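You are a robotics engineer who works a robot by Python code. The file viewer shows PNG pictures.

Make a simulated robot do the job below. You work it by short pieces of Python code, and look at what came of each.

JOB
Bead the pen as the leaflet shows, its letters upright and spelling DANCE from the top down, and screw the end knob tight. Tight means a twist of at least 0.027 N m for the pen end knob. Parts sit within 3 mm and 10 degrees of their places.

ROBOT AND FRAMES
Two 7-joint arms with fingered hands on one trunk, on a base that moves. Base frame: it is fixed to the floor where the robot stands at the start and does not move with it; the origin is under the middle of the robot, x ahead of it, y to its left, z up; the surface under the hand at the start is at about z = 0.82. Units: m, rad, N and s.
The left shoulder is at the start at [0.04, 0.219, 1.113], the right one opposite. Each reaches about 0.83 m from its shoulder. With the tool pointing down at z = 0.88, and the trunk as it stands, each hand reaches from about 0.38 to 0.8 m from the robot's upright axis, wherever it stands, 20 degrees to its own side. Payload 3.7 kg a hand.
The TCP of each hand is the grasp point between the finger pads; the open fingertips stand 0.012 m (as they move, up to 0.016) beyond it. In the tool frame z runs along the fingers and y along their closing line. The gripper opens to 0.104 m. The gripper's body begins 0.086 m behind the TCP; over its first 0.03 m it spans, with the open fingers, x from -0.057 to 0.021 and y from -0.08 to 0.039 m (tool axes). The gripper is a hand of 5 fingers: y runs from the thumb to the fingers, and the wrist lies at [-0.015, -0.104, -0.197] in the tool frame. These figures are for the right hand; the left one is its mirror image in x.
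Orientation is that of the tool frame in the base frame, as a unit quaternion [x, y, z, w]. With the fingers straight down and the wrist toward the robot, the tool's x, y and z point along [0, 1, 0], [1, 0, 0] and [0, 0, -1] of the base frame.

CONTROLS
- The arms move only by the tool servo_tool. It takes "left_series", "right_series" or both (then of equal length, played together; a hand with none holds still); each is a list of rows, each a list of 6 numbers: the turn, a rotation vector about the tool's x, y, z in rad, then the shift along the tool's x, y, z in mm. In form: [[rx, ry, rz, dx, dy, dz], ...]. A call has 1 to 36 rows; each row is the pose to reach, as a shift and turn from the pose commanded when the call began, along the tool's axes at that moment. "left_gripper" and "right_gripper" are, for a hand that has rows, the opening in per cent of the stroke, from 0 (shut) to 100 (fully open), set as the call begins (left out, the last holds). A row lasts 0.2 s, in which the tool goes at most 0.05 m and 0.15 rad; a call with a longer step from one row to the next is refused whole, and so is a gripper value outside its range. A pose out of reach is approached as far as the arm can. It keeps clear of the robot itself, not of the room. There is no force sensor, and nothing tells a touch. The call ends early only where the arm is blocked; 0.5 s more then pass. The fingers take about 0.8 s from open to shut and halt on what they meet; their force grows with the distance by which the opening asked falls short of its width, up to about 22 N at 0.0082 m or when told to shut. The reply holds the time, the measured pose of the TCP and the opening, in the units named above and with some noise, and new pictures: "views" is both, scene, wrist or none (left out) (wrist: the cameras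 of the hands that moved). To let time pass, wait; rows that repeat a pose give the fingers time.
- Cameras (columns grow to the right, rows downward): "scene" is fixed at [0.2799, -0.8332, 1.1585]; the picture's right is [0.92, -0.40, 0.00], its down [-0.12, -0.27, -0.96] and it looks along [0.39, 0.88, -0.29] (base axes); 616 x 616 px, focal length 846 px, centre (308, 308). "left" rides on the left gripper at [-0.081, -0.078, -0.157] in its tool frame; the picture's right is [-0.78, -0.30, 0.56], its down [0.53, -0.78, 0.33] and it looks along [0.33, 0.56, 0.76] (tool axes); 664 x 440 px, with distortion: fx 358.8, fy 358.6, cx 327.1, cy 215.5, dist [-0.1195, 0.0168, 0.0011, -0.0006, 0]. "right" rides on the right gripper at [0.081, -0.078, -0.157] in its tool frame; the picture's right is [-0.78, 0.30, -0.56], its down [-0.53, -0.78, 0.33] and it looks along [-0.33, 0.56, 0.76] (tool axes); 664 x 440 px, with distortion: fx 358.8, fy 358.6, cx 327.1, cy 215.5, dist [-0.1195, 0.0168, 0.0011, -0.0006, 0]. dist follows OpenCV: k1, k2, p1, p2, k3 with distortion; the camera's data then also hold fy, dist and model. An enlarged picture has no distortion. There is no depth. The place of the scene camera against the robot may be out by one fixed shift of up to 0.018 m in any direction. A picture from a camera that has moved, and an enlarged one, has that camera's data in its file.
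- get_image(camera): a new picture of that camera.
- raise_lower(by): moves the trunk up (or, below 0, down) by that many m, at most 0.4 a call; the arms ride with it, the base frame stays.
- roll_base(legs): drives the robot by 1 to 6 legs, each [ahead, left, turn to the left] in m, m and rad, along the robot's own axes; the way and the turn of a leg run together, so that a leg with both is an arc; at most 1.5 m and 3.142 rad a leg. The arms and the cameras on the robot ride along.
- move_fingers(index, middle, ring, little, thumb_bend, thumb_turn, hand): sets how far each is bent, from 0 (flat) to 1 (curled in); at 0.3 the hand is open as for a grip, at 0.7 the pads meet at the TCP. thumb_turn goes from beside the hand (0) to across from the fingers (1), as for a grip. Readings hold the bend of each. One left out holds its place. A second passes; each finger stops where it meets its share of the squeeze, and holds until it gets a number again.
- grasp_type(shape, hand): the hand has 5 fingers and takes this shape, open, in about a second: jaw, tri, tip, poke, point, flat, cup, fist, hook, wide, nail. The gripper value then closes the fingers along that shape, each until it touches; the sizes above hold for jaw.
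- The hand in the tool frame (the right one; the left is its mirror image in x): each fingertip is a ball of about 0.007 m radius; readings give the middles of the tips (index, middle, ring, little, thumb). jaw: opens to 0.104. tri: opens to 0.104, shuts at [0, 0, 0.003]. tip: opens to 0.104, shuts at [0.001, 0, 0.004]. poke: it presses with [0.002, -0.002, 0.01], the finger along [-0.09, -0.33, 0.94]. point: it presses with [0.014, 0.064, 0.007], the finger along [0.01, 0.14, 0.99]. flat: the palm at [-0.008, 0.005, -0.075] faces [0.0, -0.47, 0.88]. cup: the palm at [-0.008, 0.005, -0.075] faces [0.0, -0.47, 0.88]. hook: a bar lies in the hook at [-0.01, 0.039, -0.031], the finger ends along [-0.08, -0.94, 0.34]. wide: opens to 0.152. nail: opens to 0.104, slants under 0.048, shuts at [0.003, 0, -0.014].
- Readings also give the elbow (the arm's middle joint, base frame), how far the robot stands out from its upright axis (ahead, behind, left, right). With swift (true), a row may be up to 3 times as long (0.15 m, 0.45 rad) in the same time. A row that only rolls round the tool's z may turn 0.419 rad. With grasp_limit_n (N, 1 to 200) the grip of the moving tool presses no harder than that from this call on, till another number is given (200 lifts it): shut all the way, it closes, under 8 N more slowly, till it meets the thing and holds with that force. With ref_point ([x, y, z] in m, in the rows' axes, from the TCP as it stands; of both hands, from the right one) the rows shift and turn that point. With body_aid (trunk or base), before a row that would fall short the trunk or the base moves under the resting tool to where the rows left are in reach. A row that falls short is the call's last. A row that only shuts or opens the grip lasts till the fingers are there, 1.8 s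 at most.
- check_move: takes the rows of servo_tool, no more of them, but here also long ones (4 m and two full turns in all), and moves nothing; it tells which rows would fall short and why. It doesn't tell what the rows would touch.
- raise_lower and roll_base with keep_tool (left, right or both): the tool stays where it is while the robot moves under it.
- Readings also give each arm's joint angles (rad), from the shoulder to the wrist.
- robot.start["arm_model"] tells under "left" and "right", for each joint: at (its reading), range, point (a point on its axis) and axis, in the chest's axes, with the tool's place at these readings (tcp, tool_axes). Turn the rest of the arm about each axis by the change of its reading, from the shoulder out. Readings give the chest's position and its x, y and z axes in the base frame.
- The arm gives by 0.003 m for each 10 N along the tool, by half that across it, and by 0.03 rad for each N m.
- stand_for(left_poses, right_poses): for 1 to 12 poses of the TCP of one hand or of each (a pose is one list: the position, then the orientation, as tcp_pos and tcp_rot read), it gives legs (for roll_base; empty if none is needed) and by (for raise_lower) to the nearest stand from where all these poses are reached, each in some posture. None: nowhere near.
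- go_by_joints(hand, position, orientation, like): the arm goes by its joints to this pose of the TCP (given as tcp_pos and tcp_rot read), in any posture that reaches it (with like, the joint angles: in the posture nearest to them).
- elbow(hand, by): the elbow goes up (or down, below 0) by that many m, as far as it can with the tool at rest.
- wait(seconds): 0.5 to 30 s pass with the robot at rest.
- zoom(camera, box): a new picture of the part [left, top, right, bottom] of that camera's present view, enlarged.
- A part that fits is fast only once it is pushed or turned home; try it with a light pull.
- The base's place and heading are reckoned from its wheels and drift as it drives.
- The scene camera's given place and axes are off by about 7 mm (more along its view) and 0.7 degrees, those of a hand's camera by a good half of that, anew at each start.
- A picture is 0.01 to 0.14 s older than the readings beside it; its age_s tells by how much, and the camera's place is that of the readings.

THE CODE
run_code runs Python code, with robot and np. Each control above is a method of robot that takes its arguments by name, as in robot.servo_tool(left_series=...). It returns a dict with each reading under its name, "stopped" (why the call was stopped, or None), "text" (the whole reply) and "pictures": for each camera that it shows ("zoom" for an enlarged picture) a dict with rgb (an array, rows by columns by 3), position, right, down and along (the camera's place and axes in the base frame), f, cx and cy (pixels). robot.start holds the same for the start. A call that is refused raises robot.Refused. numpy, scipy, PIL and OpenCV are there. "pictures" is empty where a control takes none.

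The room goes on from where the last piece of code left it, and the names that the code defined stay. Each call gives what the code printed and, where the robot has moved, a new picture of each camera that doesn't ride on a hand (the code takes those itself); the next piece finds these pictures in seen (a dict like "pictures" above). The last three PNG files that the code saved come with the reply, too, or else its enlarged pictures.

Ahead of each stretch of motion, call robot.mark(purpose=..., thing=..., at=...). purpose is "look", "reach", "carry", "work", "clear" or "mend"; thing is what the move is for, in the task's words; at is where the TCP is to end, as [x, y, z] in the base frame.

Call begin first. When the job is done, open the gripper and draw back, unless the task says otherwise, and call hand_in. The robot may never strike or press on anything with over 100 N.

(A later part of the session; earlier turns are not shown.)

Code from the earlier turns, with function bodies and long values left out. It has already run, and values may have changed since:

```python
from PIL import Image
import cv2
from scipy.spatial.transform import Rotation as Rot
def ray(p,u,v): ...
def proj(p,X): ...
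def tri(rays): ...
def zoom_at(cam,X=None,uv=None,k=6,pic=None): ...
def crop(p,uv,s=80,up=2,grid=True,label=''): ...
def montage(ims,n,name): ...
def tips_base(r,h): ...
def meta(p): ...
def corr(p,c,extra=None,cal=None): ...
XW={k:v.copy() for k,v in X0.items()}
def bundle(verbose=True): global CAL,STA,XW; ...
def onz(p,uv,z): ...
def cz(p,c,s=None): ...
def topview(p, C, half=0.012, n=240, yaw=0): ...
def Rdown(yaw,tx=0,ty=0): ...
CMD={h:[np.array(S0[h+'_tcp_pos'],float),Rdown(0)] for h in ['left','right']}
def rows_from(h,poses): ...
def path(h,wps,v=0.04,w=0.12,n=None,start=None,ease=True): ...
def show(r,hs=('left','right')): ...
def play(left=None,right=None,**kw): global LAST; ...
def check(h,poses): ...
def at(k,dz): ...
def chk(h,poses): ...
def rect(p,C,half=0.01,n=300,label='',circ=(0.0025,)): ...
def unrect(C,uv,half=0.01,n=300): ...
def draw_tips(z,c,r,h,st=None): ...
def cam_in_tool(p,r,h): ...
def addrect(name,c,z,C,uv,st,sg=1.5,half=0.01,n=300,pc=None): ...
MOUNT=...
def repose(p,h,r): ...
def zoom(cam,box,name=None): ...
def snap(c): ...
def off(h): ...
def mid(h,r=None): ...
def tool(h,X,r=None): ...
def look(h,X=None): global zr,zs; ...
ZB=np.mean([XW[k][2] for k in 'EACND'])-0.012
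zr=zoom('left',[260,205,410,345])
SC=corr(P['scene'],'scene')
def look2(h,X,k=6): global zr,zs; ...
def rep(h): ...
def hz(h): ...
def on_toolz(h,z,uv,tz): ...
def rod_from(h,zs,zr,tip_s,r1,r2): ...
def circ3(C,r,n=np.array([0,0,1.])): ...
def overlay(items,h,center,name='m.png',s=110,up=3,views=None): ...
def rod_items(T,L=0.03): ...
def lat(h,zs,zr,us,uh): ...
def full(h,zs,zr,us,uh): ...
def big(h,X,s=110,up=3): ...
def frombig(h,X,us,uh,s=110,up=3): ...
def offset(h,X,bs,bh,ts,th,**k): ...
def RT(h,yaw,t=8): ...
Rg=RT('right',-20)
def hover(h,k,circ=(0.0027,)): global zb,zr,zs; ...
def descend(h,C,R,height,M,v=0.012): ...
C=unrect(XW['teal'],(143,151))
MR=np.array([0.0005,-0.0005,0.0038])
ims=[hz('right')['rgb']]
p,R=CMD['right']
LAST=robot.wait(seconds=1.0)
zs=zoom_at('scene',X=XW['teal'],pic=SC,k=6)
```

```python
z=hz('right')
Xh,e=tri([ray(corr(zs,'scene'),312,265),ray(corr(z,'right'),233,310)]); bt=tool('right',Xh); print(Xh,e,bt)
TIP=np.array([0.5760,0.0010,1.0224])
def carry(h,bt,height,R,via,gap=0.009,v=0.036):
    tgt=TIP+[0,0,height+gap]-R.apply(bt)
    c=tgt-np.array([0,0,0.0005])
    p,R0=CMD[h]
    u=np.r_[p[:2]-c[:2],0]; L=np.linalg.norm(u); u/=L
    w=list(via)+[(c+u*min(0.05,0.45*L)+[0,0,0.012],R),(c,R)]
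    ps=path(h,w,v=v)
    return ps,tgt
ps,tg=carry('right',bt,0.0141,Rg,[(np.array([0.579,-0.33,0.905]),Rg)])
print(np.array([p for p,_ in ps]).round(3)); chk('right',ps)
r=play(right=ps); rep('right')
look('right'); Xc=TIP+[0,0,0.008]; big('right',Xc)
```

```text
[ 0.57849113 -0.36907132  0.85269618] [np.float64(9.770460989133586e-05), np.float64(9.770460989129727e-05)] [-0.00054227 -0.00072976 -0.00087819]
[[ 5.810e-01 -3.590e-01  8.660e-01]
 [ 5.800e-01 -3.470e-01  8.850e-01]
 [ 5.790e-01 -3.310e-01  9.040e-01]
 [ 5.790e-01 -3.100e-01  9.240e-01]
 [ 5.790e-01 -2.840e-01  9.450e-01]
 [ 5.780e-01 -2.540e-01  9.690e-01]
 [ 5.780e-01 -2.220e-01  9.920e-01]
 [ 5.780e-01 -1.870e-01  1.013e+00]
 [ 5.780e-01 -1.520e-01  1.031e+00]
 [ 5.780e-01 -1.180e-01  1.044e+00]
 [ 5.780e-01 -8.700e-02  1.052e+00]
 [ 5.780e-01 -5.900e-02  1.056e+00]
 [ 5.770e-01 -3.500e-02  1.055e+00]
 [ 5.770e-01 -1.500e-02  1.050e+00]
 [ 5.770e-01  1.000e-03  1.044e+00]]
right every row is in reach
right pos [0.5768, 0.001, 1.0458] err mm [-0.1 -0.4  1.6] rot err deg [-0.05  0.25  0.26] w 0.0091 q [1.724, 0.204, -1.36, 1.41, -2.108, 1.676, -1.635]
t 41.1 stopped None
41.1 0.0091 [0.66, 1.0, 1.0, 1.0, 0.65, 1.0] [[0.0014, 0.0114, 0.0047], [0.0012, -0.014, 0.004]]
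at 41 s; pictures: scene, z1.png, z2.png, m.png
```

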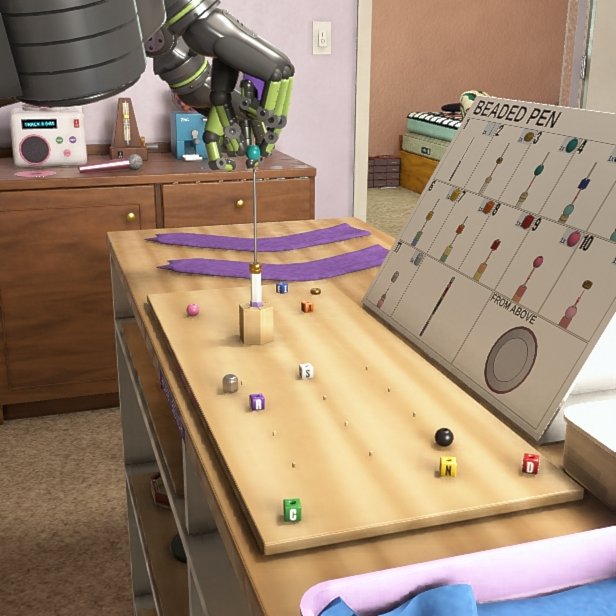

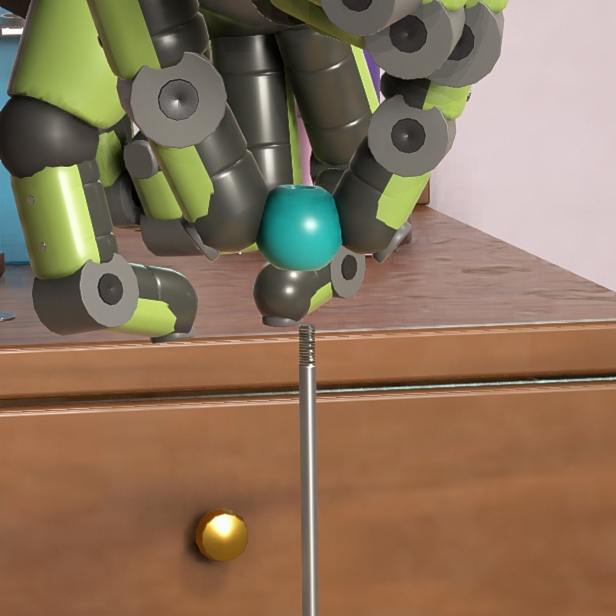

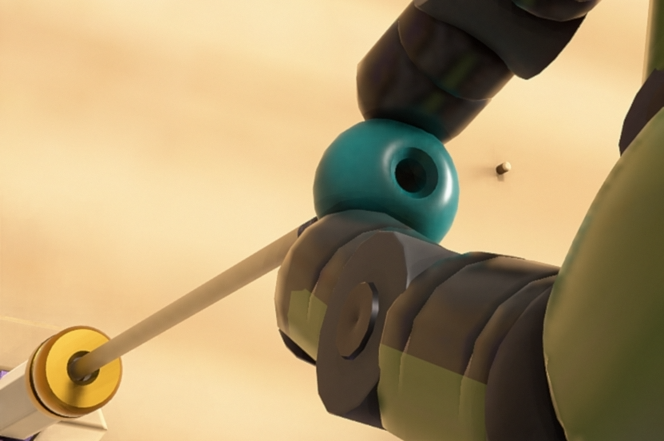

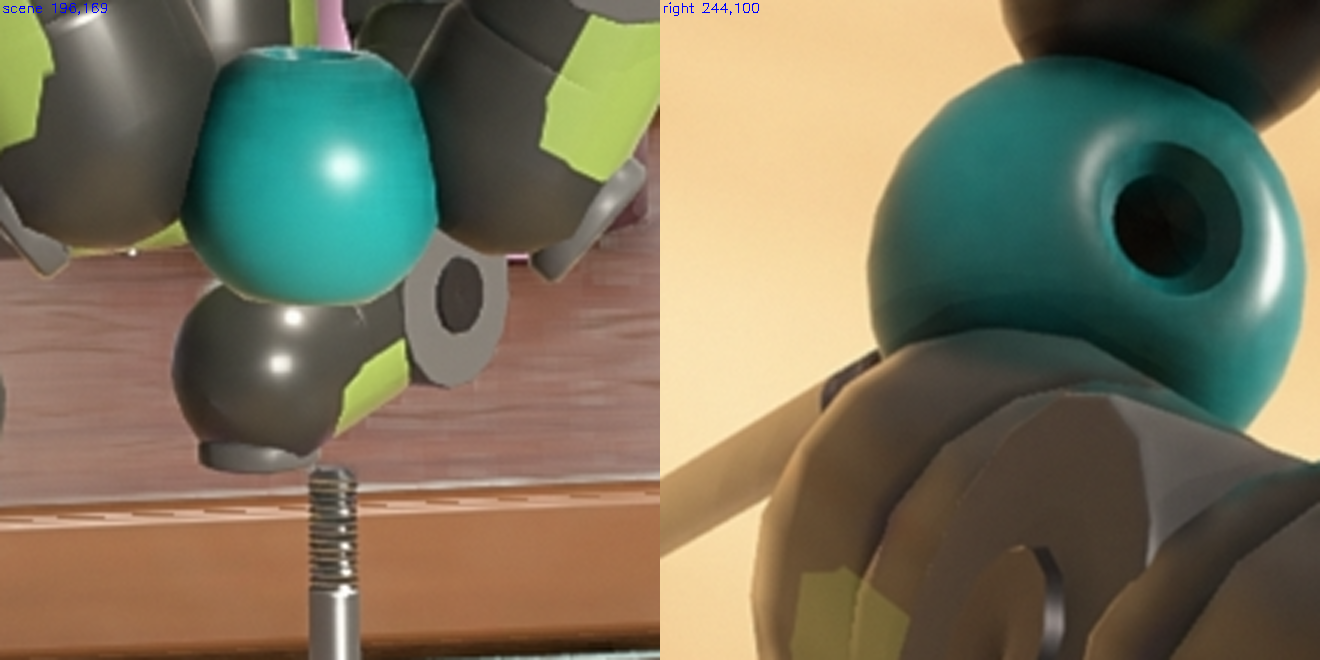

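```python
h='right'
Bc=lat(h,zs,zr,*frombig(h,Xc,(310,178),(1087,266)))
Bt=lat(h,zs,zr,*frombig(h,Xc,(311,53),(1173,218)))
T=lat(h,zs,zr,*frombig(h,Xc,(333,468),(660,515)))
print(Bc,Bt,T,'axis',(Bt-Bc)*1000,'move',(T-(2*Bc-Bt))*1000,(T-Bc)*1000)
print(full(h,zs,zr,*frombig(h,Xc,(310,178),(1087,266))),full(h,zs,zr,*frombig(h,Xc,(311,53),(1173,218))))
```

```text
[0.57535813 0.00260993 1.03906239] [0.57544005 0.00239697 1.04628316] [0.57607804 0.00130359 1.02236104] axis [ 0.08191606 -0.21296042  7.22077136] move [ 0.80182312 -1.51929883 -9.48058132] [  0.71990706  -1.30633841 -16.70135268]
(array([0.57558888, 0.00156877, 1.0394298 ]), [np.float64(0.0006278557750135821), np.float64(0.000627855775013688)]) (array([0.57562837, 0.00154671, 1.04658594]), [np.float64(0.0005163038658764293), np.float64(0.0005163038658762481)])
at 41 s; pictures: none, as the robot has not moved
```

```python
def nudge(h,d,n=2):
    p,R=CMD[h]; d=np.array(d); b4=np.array(LAST[h+'_tcp_pos'])
    r=play(**{h:[(p+d*[min(1,1.4*(i+1)/n),min(1,1.4*(i+1)/n),(i+1)/n],R) for i in range(n)]})
    print('moved',((np.array(r[h+'_tcp_pos'])-b4)*1000).round(1),'asked',(d*1000).round(1))
nudge('right',[0.00075,-0.0014,-0.007])
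look('right'); Xc=TIP+[0,0,0.004]; big('right',Xc)
```

```text
right pos [0.5785, -0.0006, 1.0376] err mm [ 0.8 -0.6  0.4] rot err deg [-0.05  0.25  0.26] w 0.0091 q [1.712, 0.211, -1.367, 1.422, -2.115, 1.667, -1.628]
t 41.8 stopped None
moved [ 1.7 -1.6 -8.2] asked [ 0.8 -1.4 -7. ]
at 42 s; pictures: scene, z1.png, z2.png, m.png
```

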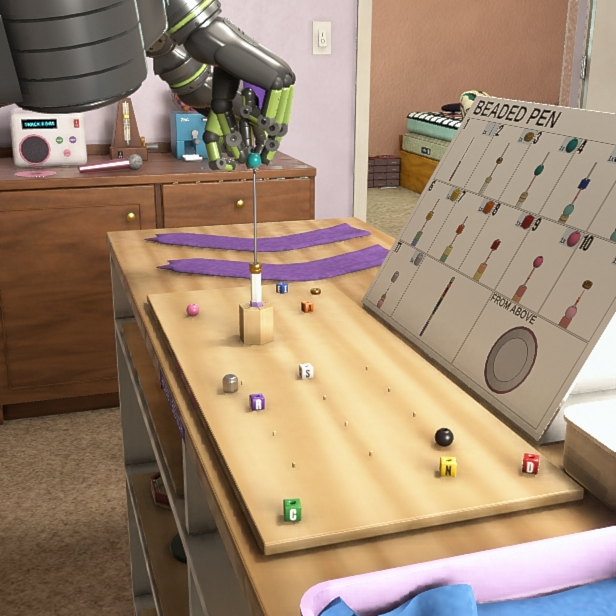

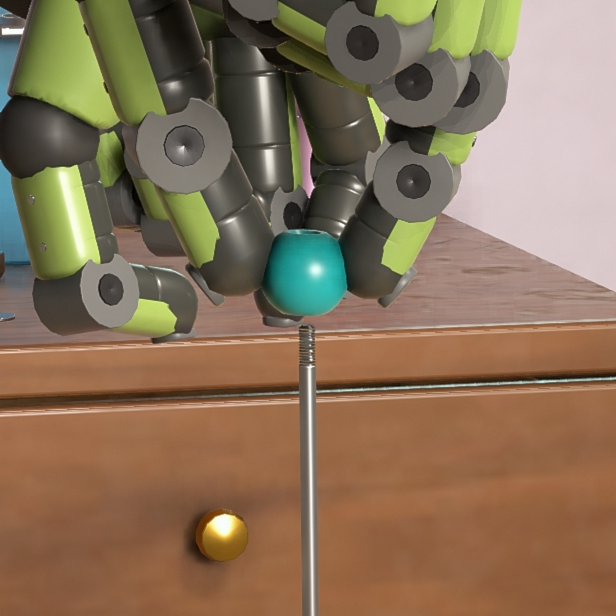

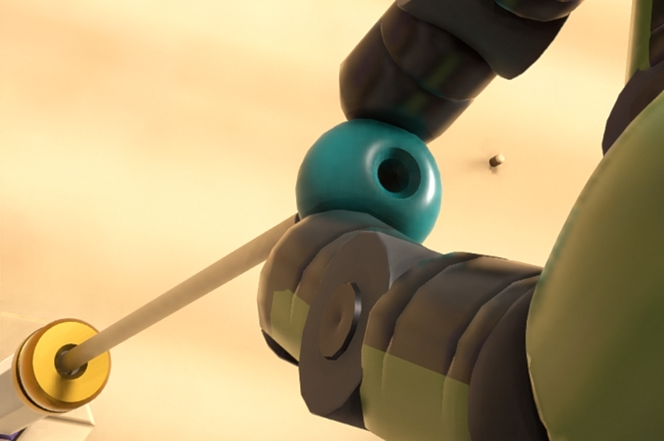

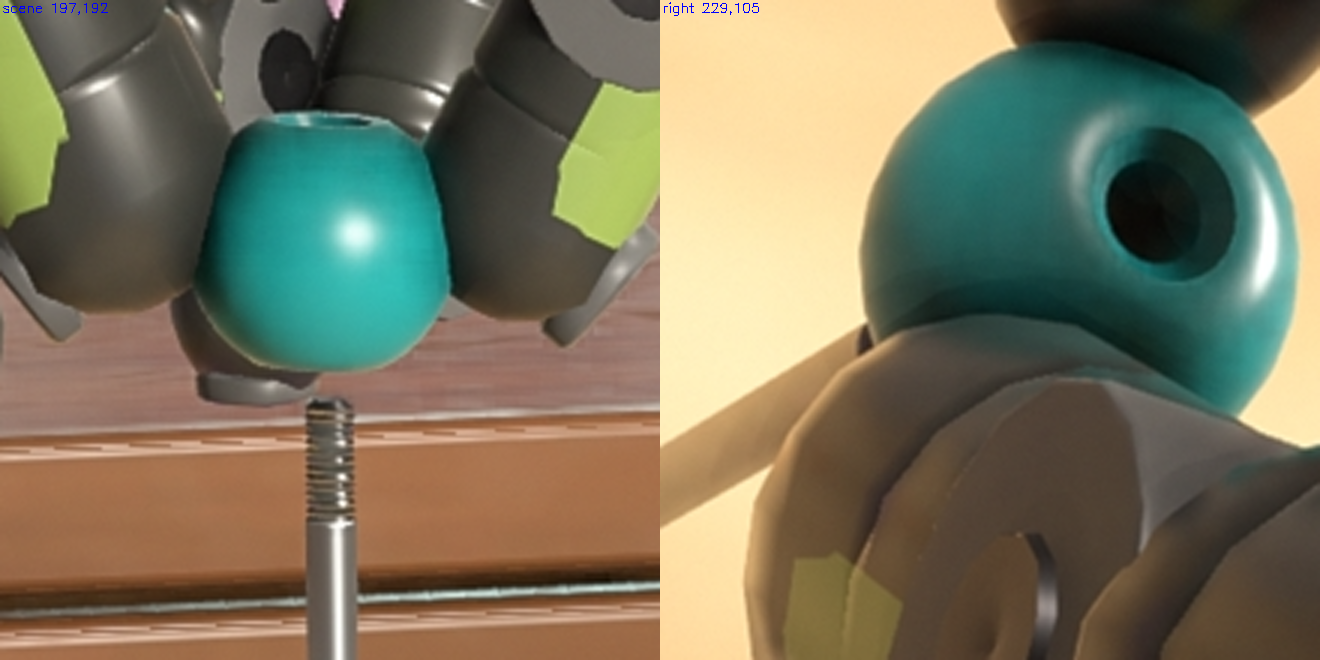

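```python
Bc=lat(h,zs,zr,*frombig(h,Xc,(322,245),(1080,252)))
T=lat(h,zs,zr,*frombig(h,Xc,(329.5,400),(660,486)))
d=(T-Bc); print(d*1000)
robot.mark(purpose='work',thing='teal round bead onto the rod',at=[0.5788,-0.001,0.975])
def thread(h,dxy,depths=(0.001,0.003,0.006,0.010,0.015,0.02)):
    p,R=CMD[h]; b4=np.array(LAST[h+'_tcp_pos']); dxy=np.r_[dxy[:2],0]
    r=play(**{h:[(p+dxy+[0,0,-dz],R) for dz in depths]}); rep(h)
    print('moved',((np.array(r[h+'_tcp_pos'])-b4)*1000).round(1))
if np.linalg.norm(d[:2])<0.0012:
    thread('right',d*0.7)
    look('right')
```

```text
[ 3.44273225e-01 -6.49926450e-03 -9.04606863e+00]
right pos [0.5775, 0.0002, 1.0186] err mm [-0.4  0.2  1.4] rot err deg [-0.05  0.25  0.26] w 0.0101 q [1.682, 0.22, -1.388, 1.445, -2.138, 1.646, -1.604]
t 43.3 stopped None
43.3 0.0101 [0.67, 1.0, 1.0, 1.0, 0.65, 1.0] [[0.0007, 0.0102, 0.0035], [0.0001, -0.0141, 0.0029]]
moved [ -1.    0.8 -19. ]
at 43 s; pictures: scene, z1.png, z2.png
```

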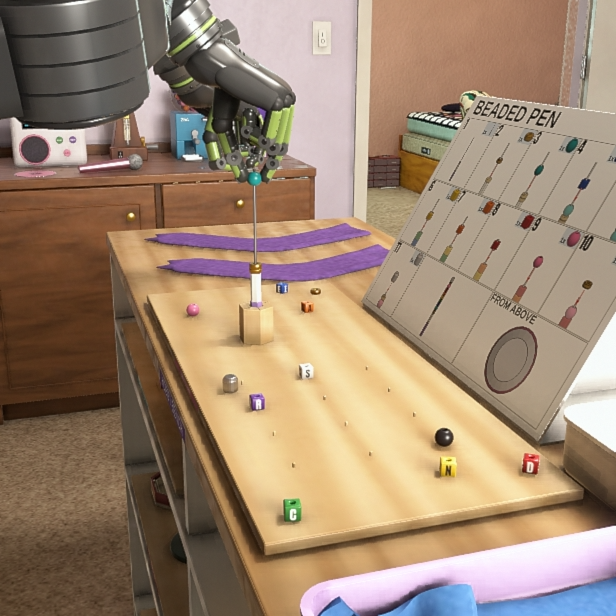

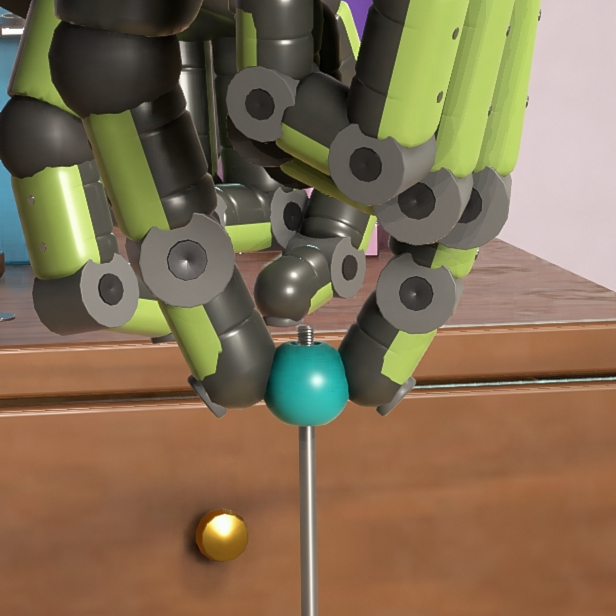

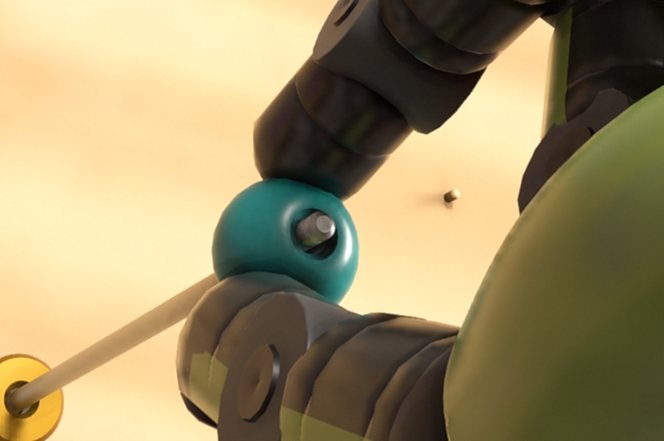

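```python
def slide(h,dz,v=0.016):
    p,R=CMD[h]; r=play(**{h:path(h,[(p+[0,0,-dz],R)],v=v)}); rep(h)
def release(h,g=26):
    r=play(**{h:[tuple(CMD[h])],h+'_gripper':g}); rep(h)
def away(h,dest,v=0.04):
    p,R=CMD[h]; x=R.apply([1,0,0]); x[2]=0; x/=np.linalg.norm(x)
    if h=='right': x=-x
    return path(h,[(p+0.045*x+[0,0,0.002],R),dest],v=v)
def penpic(name='z3.png',k=4):
    z=zoom_at('scene',X=TIP-[0,0,0.06],pic=SC,k=k); Image.fromarray(z['rgb']).save(name); return z
slide('right',0.053)
penpic('z1.png')
robot.mark(purpose='clear',thing='teal round bead',at=[0.51,-0.26,1.11])
release('right')
penpic('z2.png')
```

```text
right pos [0.5783, 0.0013, 0.9663] err mm [0.4 1.3 2.1] rot err deg [-0.15  0.18  0.26] w 0.0102 q [1.574, 0.234, -1.422, 1.485, -2.231, 1.593, -1.557]
t 44.6 stopped None
44.6 0.0102 [0.67, 1.0, 1.0, 1.0, 0.65, 1.0] [[0.0007, 0.0102, 0.0035], [0.0001, -0.0141, 0.0029]]
right pos [0.5778, 0.0008, 0.9663] err mm [-0.1  0.8  2.1] rot err deg [-0.15  0.18  0.26] w 0.0269 q [1.574, 0.236, -1.422, 1.489, -2.231, 1.595, -1.555]
t 46.1 stopped None
46.1 0.0269 [0.58, 0.95, 0.96, 0.97, 0.59, 1.0] [[0.0, 0.0209, 0.0039], [-0.0005, -0.0221, 0.0029]]
at 46 s; pictures: scene, z1.png, z2.png
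```

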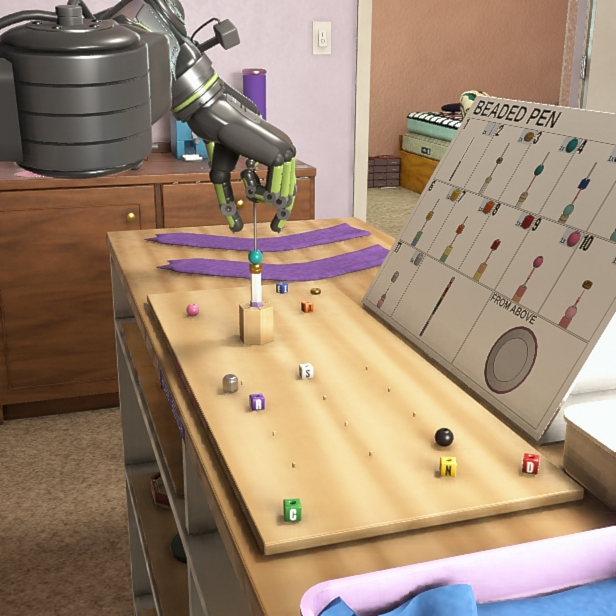

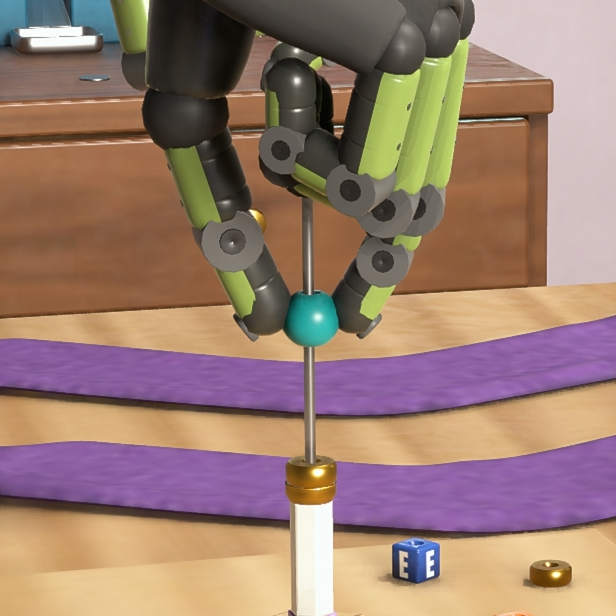

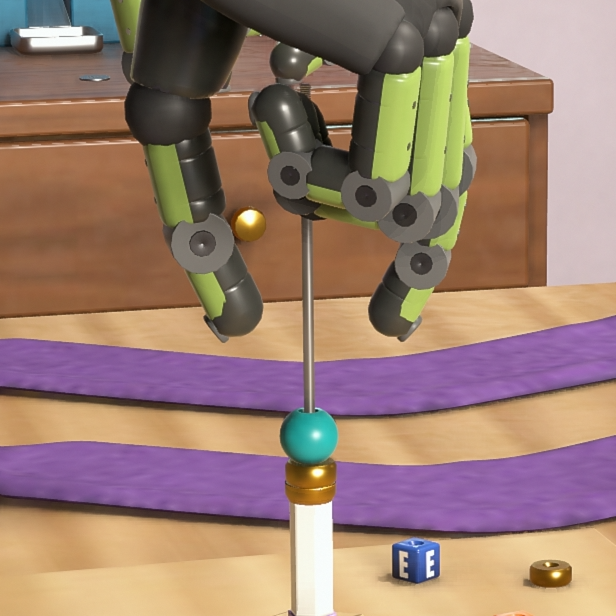

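```python
robot.mark(purpose='reach',thing='blue letter bead E',at=[0.672,0.159,0.875])
LAST=robot.grasp_type(shape='tip',hand='left')
WAIT_R=(np.array([0.51,-0.25,1.11]),RT('right',-17))
pr=away('right',WAIT_R)
ML=np.array([-0.0008,-0.0008,0.0036])
Rg=RT('left',28)
tg=np.r_[XW['E'][:2],ZB+0.038]-Rg.apply(ML)
pl=path('left',[(tg,Rg)],v=0.04,n=len(pr)-2)
chk('left',pl); chk('right',pr); print(len(pl),len(pr))
r=play(left=pl,right=pr,left_gripper=25); rep('left')
hover('left','E')
```

```text
left every row is in reach
right every row is in reach
7 9
left pos [0.6698, 0.1628, 0.8762] err mm [-1.8  1.7  2.8] rot err deg [ 0.11  0.17 -0.13] w 0.0247 q [1.3, 0.426, -1.229, 1.227, 0.688, -1.365, 1.299]
right pos [0.508, -0.2503, 1.1132] err mm [-2.  -0.3  3.2] rot err deg [ 0.11 -0.05 -0.04] w 0.0265 q [1.784, 0.935, -1.19, 1.833, -1.864, 1.698, -1.99]
t 50.2 stopped None
50.2 0.0247 [0.6, 0.93, 0.95, 0.96, 0.61, 1.0] [[-0.0009, 0.0198, 0.0041], [0.0001, -0.0212, 0.0036]]
left 0 [353.9 240.5] 26.2
left 4 [250.8 268.5] 26.9
left 0 [346.9 130.7] 38.5
left 4 [414.4 343.7] 43.3
at 50 s; pictures: scene, z1.png, z2.png, m.png
```

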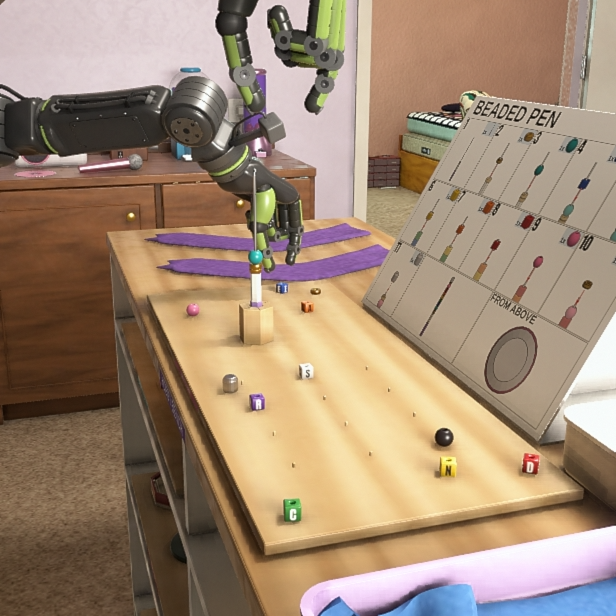

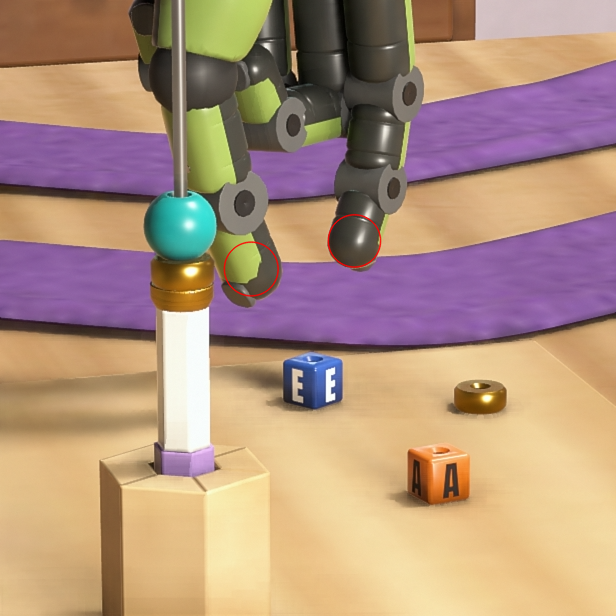

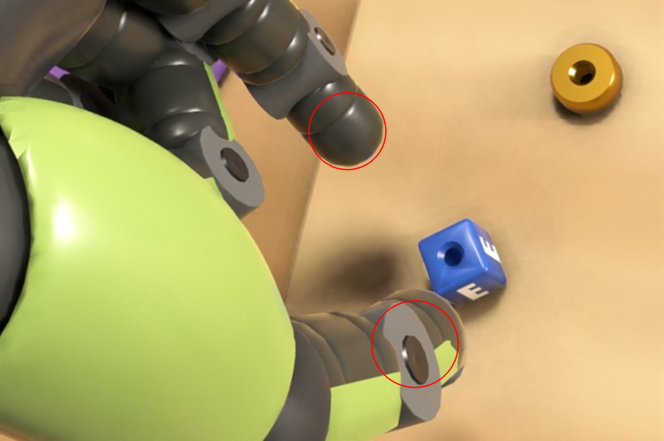

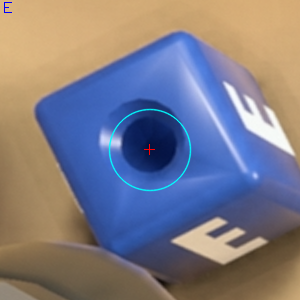

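```python
def descend(h,C,R,height,M,v=0.012,g=0.45):
    tgt=np.r_[C[:2],ZB+height]-R.apply(M)
    c=tgt-off(h)*[g,g,0]-[0,0,0.0012]
    r=play(**{h:path(h,[(c,R)],v=v)})
    miss=np.array(r[h+'_tcp_pos'])-tgt
    print('miss mm',(miss*1000).round(1),'in tool',(R.inv().apply(miss)*1000).round(1),'tips z over board',((tips_base(r,h)[[0,4],2]-ZB)*1000).round(1))
    return tgt
C=unrect(XW['E'],(141,140)); Rg=RT('left',27.5)
ML=np.array([-0.0006,-0.0008,0.0038])
tg=descend('left',C,Rg,0.009,ML)
look2('left',XW['E'])
```

```text
left pos [0.6726, 0.1633, 0.8458] err mm [-0.6  2.6  2.3] rot err deg [0.18 0.26 0.11] w 0.0247 q [1.271, 0.421, -1.267, 1.196, 0.679, -1.299, 1.312]
t 51.2 stopped None
miss mm [0.2 1.8 1.1] in tool [ 1.3  1.  -1.3] tips z over board [ 9.8 10.3]
at 51 s; pictures: scene, z1.png, z2.png
```

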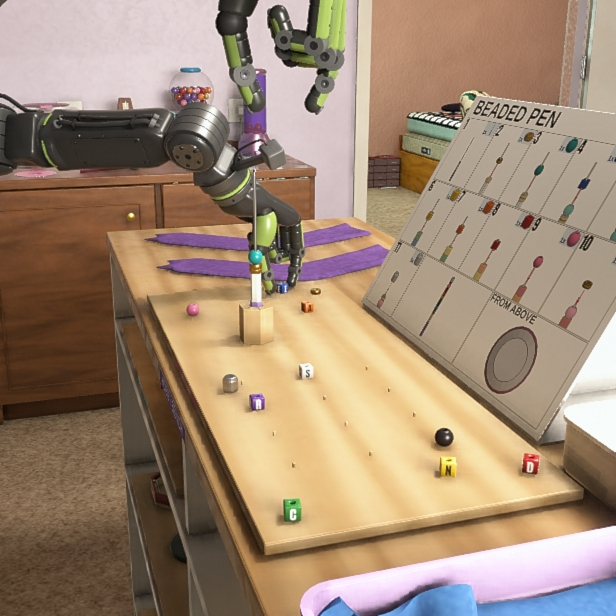

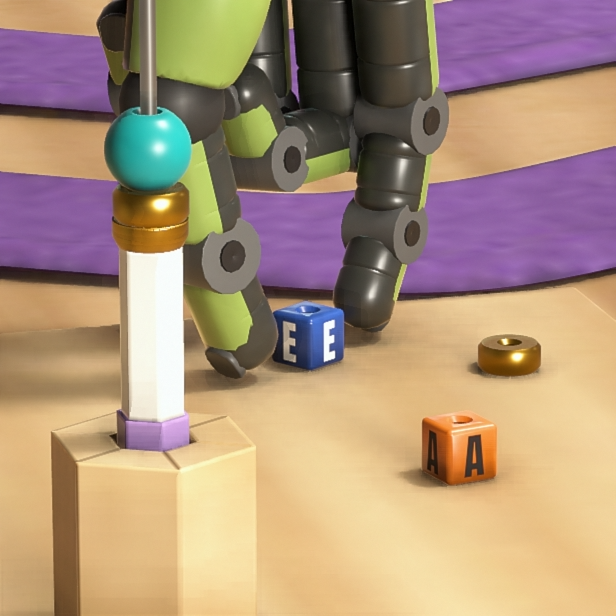

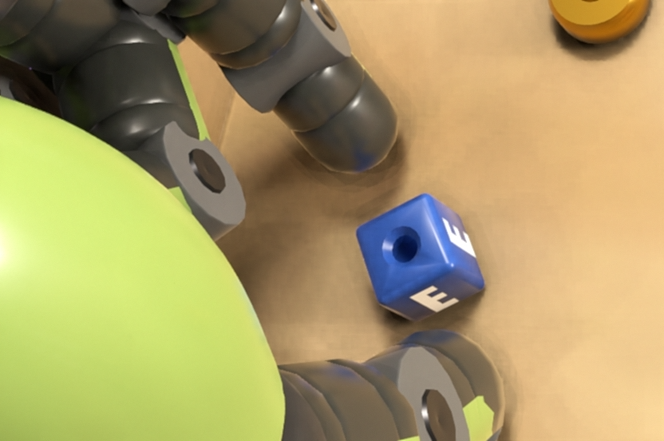

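```python
def settle_close(h,tg,force=5):
    miss=np.array(LAST[h+'_tcp_pos'])-tg
    p,R=CMD[h]
    if np.linalg.norm(miss)>0.0011:
        r=play(**{h:[(p-miss,R)]}); print('miss',((np.array(r[h+'_tcp_pos'])-tg)*1000).round(1))
    r=play(**{h:[tuple(CMD[h])]*3,h+'_gripper':0,'grasp_limit_n':force}); rep(h)
settle_close('left',tg)
look2('left',XW['E'])
```

```text
left pos [0.6715, 0.1599, 0.8436] err mm [-1.5  1.   1.3] rot err deg [0.18 0.26 0.11] w 0.0247 q [1.269, 0.415, -1.269, 1.19, 0.675, -1.297, 1.314]
t 51.7 stopped None
miss [-0.9 -1.6 -1.1]
left pos [0.6715, 0.1599, 0.8438] err mm [-1.5  1.   1.5] rot err deg [0.18 0.26 0.11] w 0.0088 q [1.269, 0.415, -1.267, 1.19, 0.675, -1.297, 1.314]
t 53.6 stopped None
53.6 0.0088 [0.65, 0.98, 1.0, 1.0, 0.68, 1.0] [[-0.0007, 0.0128, 0.0047], [-0.0005, -0.0097, 0.0032]]
at 54 s; pictures: scene, z1.png, z2.png
```

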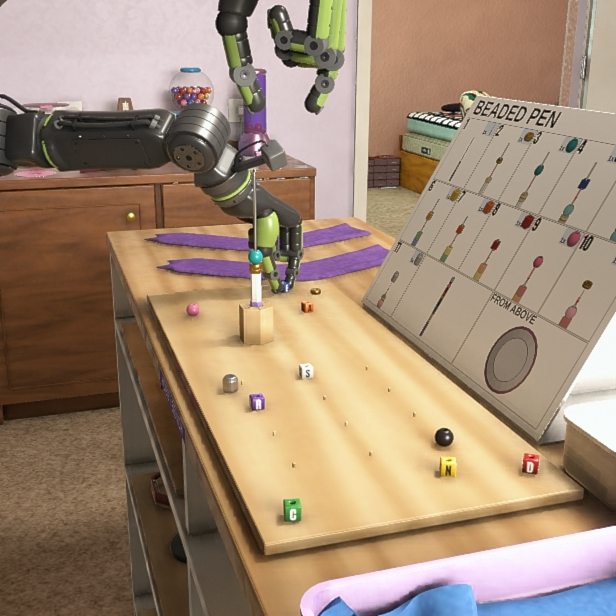

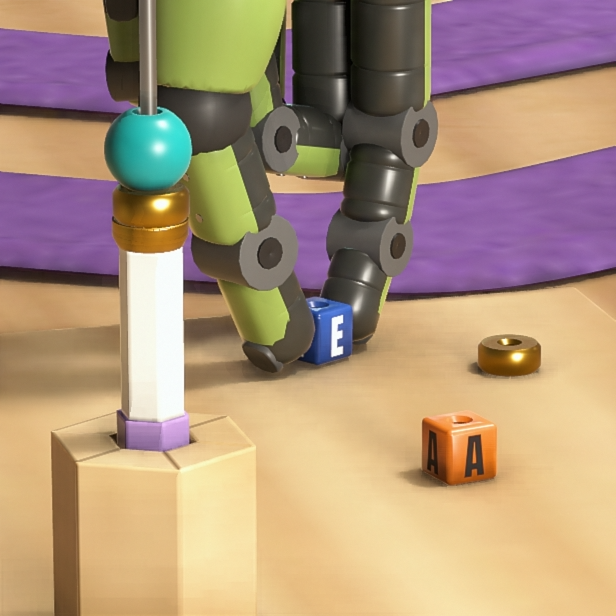

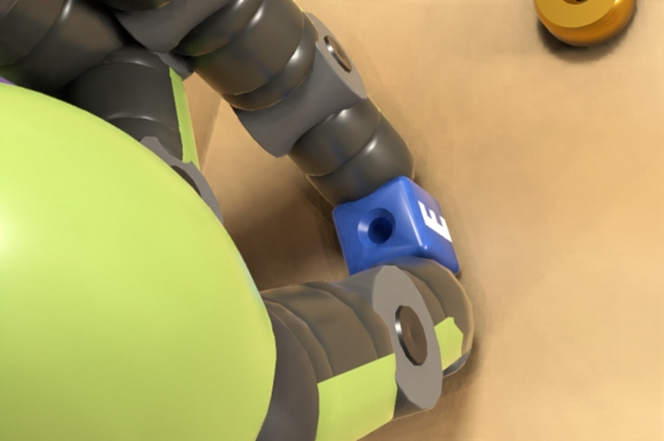

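```python
Xh,e=tri([ray(corr(zs,'scene'),317,303),ray(corr(zr,'left'),377,226)]); bt=tool('left',Xh); print(Xh,e,bt)
bt=tool('left',onz(corr(zr,'left'),(377,226),ZB+0.012)); print(bt)
robot.mark(purpose='carry',thing='blue letter bead E',at=[0.576,0.002,1.045])
Rp=RT('left',-6)
p=CMD['left'][0]
ps,tg=carry('left',bt,0.012,Rp,[(p+[-0.004,-0.006,0.05],RT('left',25))])
print(np.array([p for p,_ in ps]).round(3)); chk('left',ps)
def camclear(h,ps):
    d=[]
    for p,R in ps:
        c=p+R.apply(MOUNT[h][0]); d.append(np.linalg.norm(c-[TIP[0],TIP[1],min(c[2],TIP[2])]))
    return min(d)
print('cam clear',camclear('left',ps))
r=play(left=ps); rep('left')
h='left'; look(h); Xc=TIP+[0,0,0.008]; big(h,Xc)
```

```text
[0.67360466 0.15873024 0.8455445 ] [np.float64(0.00027808560773897635), np.float64(0.00027808560773890186)] [-0.00222865  0.00131842 -0.00146154]
[-1.69283537e-03  2.26381287e-03  3.91521840e-05]
[[0.672 0.158 0.859]
 [0.67  0.155 0.881]
 [0.667 0.15  0.907]
 [0.66  0.139 0.94 ]
 [0.649 0.122 0.978]
 [0.636 0.101 1.013]
 [0.621 0.078 1.039]
 [0.607 0.056 1.053]
 [0.595 0.036 1.054]
 [0.583 0.018 1.049]
 [0.574 0.003 1.043]]
left every row is in reach
cam clear 0.0873290291990408
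left pos [0.5736, 0.002, 1.0428] err mm [-0.3 -0.9  0.1] rot err deg [-0.11  0.09  0.23] w 0.0088 q [1.548, 0.297, -1.127, 1.487, 1.014, -1.548, 1.012]
t 56.3 stopped None
56.3 0.0088 [0.65, 1.0, 1.0, 1.0, 0.68, 1.0] [[-0.0007, 0.0128, 0.0047], [-0.0005, -0.0097, 0.0032]]
at 56 s; pictures: scene, z1.png, z2.png, m.png
```

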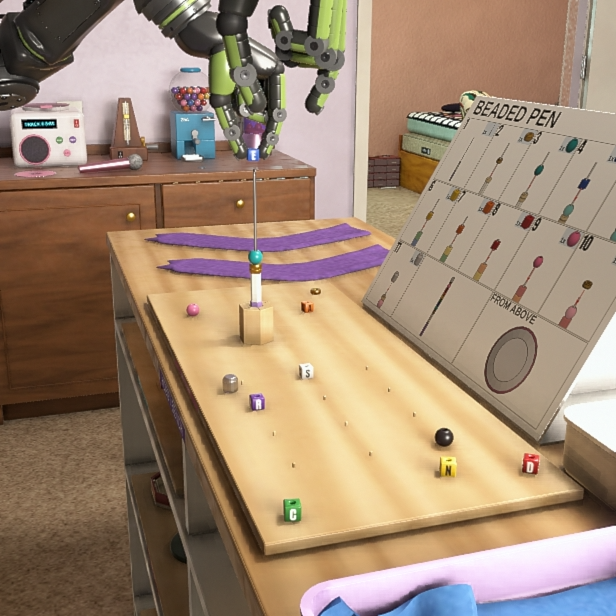

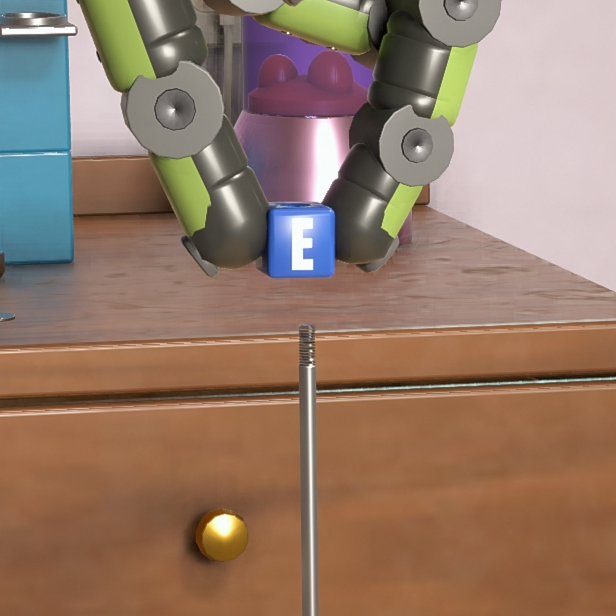

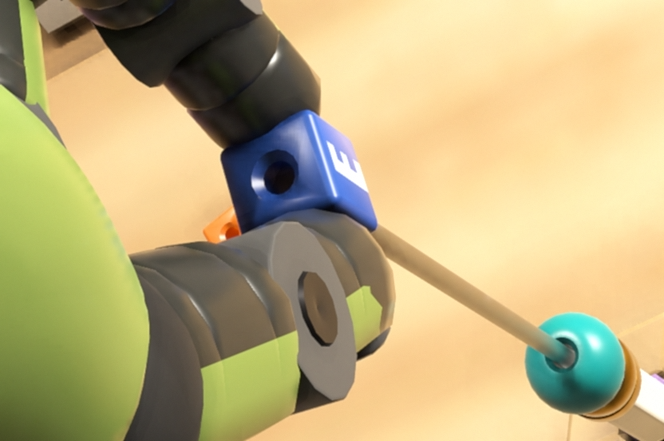

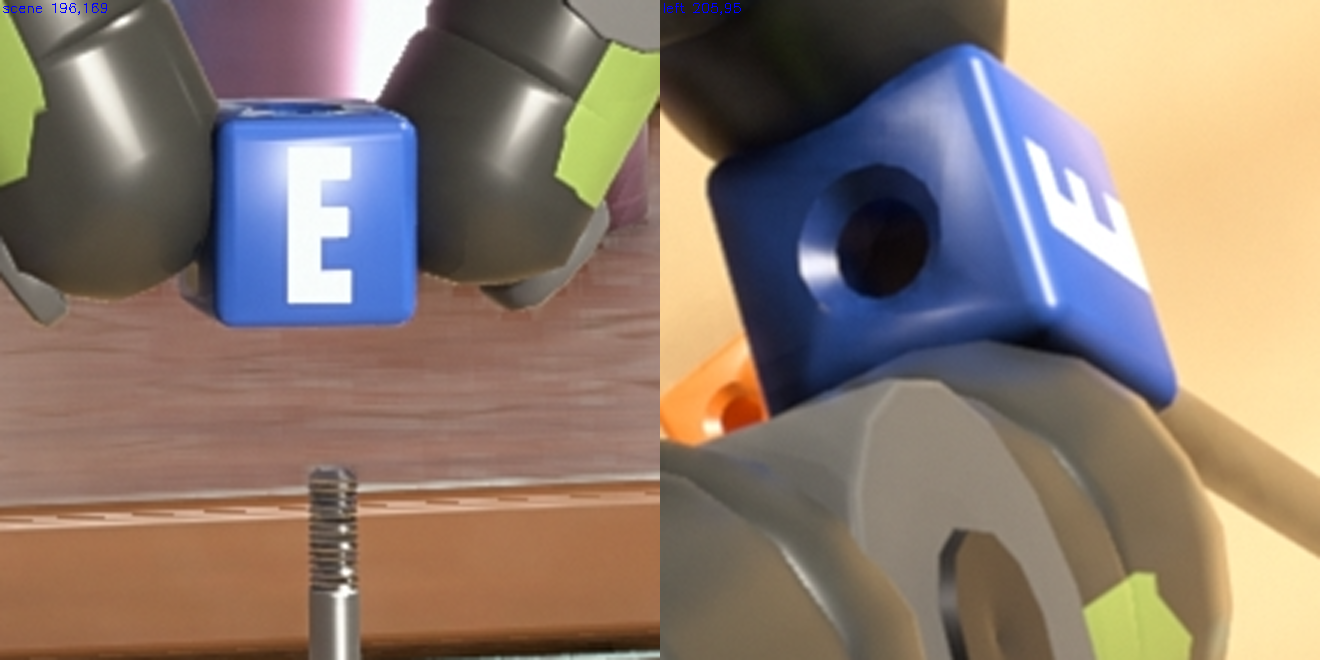

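```python
def cube_items(Bt,yaw,tilt=(0,0),a=0.0058):
    R=Rot.from_rotvec(np.radians([tilt[0],tilt[1],0]))*Rot.from_euler('z',yaw,degrees=True)
    sq=np.array([[1,1],[1,-1],[-1,-1],[-1,1],[1,1]])*a
    top=Bt+R.apply(np.c_[sq,np.full(5,-0.0002)]); bot=Bt+R.apply(np.c_[sq,np.full(5,-0.0118)])
    it=[(top,(0,255,255)),(bot,(255,0,255))]+[(np.array([top[i],bot[i]]),(255,255,0)) for i in range(4)]
    return it+[(circ3(Bt,0.0027),(0,255,0))]
def meas(h,Xc,bs,bh,ts,th,yaw=None):
    d=offset(h,Xc,bs,bh,ts,th)
    Bf,e=full(h,zs,zr,*frombig(h,Xc,bs,bh)); print('skew',np.round(e,4),'bt',tool(h,Bf).round(4))
    if yaw is not None: overlay(cube_items(Bf,yaw),h,Xc)
    return d
d=meas('left',Xc,(298,108),(870,239),(333,467),(1230,460),yaw=-6)
```

```text
bead [ 5.7330e-01 -1.0000e-03  1.0436e+00] rod [0.5756 0.     1.0226] move mm [  2.28   1.07 -20.99]
skew [0.0007 0.0007] bt [-0.0019  0.001  -0.0006]
at 56 s; pictures: m.png
```

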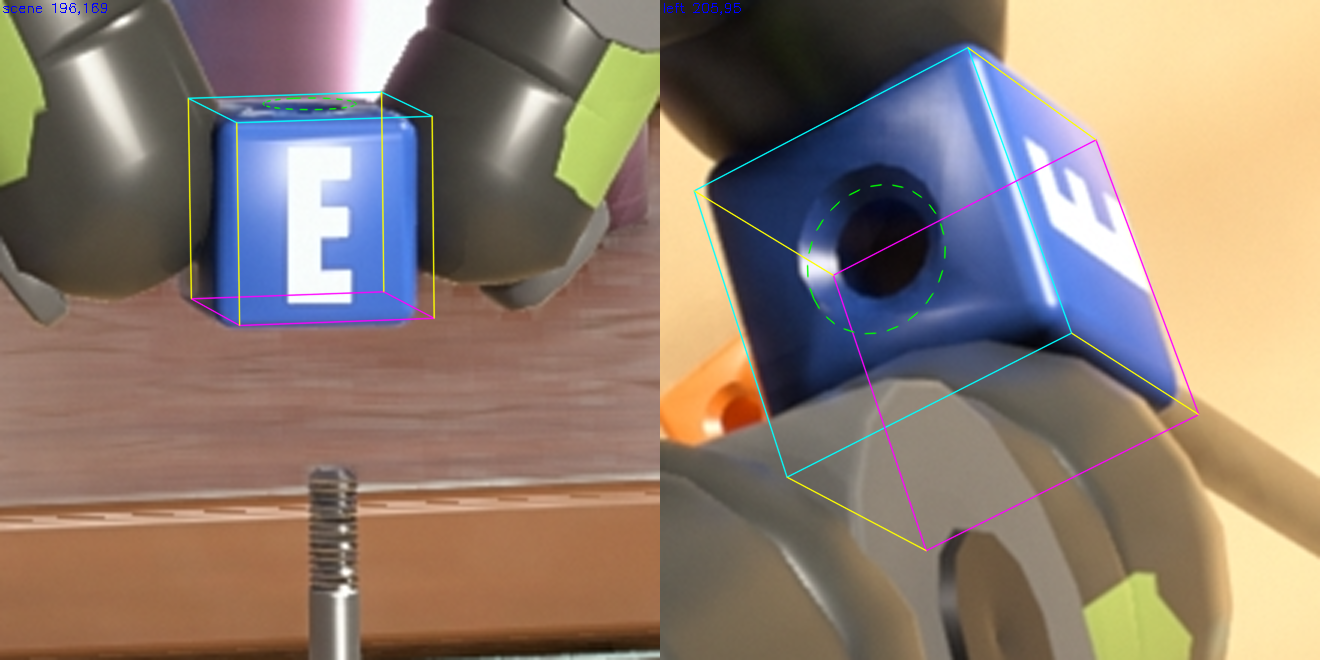

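```python
nudge('left',[0.0021,0.001,-0.0062])
look(h); Xc=TIP+[0,0,0.004]; big(h,Xc)
```

```text
left pos [0.5751, 0.0039, 1.0378] err mm [-0.9 -0.   1.3] rot err deg [-0.11  0.24  0.05] w 0.0088 q [1.536, 0.302, -1.131, 1.485, 1.009, -1.538, 1.005]
t 57.0 stopped None
moved [ 1.5  1.9 -5. ] asked [ 2.1  1.  -6.2]
at 57 s; pictures: scene, z1.png, z2.png, m.png
```

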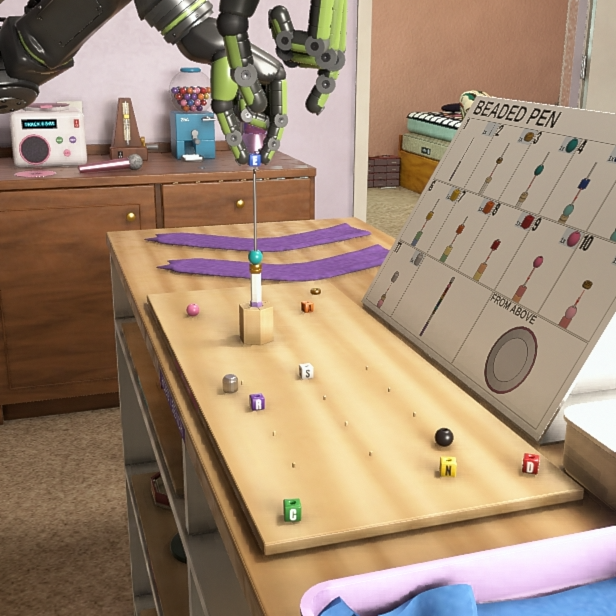

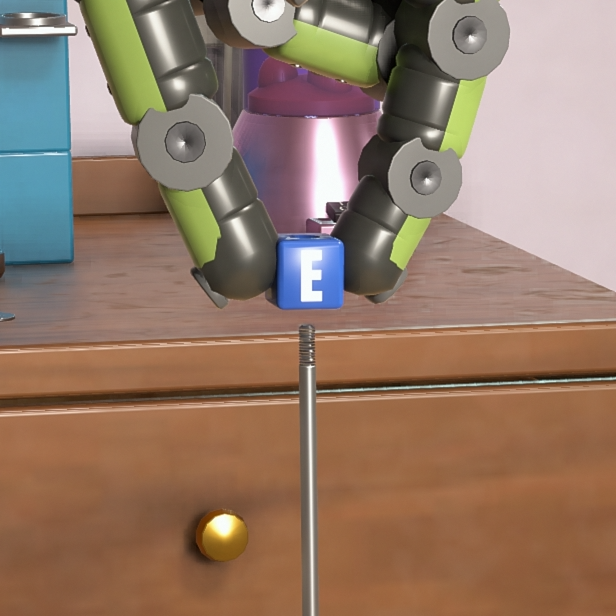

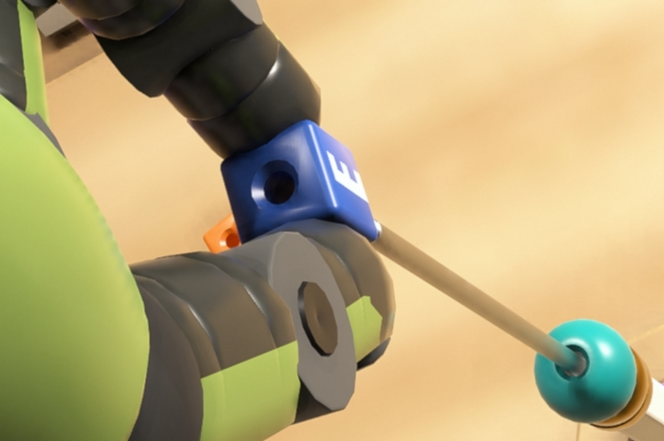

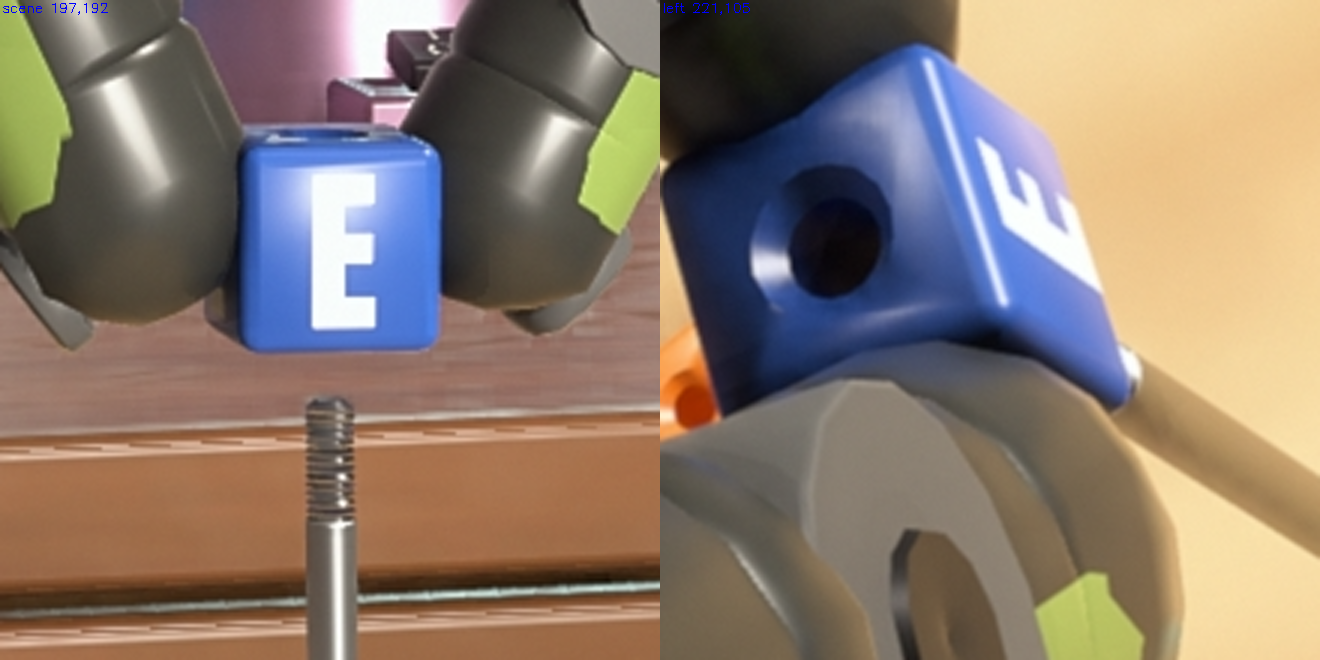

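```python
d=meas('left',Xc,(322.5,134),(821,239),(329.5,398),(1200,438))
robot.mark(purpose='work',thing='blue letter bead E onto the rod',at=[0.575,0.003,0.965])
if np.linalg.norm(d[:2])<0.0014:
    thread('left',d*0.8)
    look('left')
```

```text
bead [0.5759 0.0015 1.0377] rod [ 5.7550e-01 -2.0000e-04  1.0227e+00] move mm [ -0.38  -1.64 -15.08]
skew [0.0005 0.0005] bt [-0.0014  0.0017  0.0002]
at 57 s; pictures: none, as the robot has not moved
```

```python
thread('left',np.array([-0.0001,-0.0012]),depths=(0.0005,0.002,0.004,0.007,0.011,0.016,0.02))
look('left')
```

```text
left pos [0.5758, 0.0015, 1.0182] err mm [-0.1 -1.2  1.7] rot err deg [-0.12  0.08  0.06] w 0.0088 q [1.508, 0.311, -1.15, 1.504, 0.988, -1.511, 1.021]
t 58.9 stopped None
58.9 0.0088 [0.65, 1.0, 1.0, 1.0, 0.68, 1.0] [[-0.0007, 0.0128, 0.0047], [-0.0009, -0.0103, 0.0026]]
moved [  0.7  -2.4 -19.6]
at 59 s; pictures: scene, z1.png, z2.png
```

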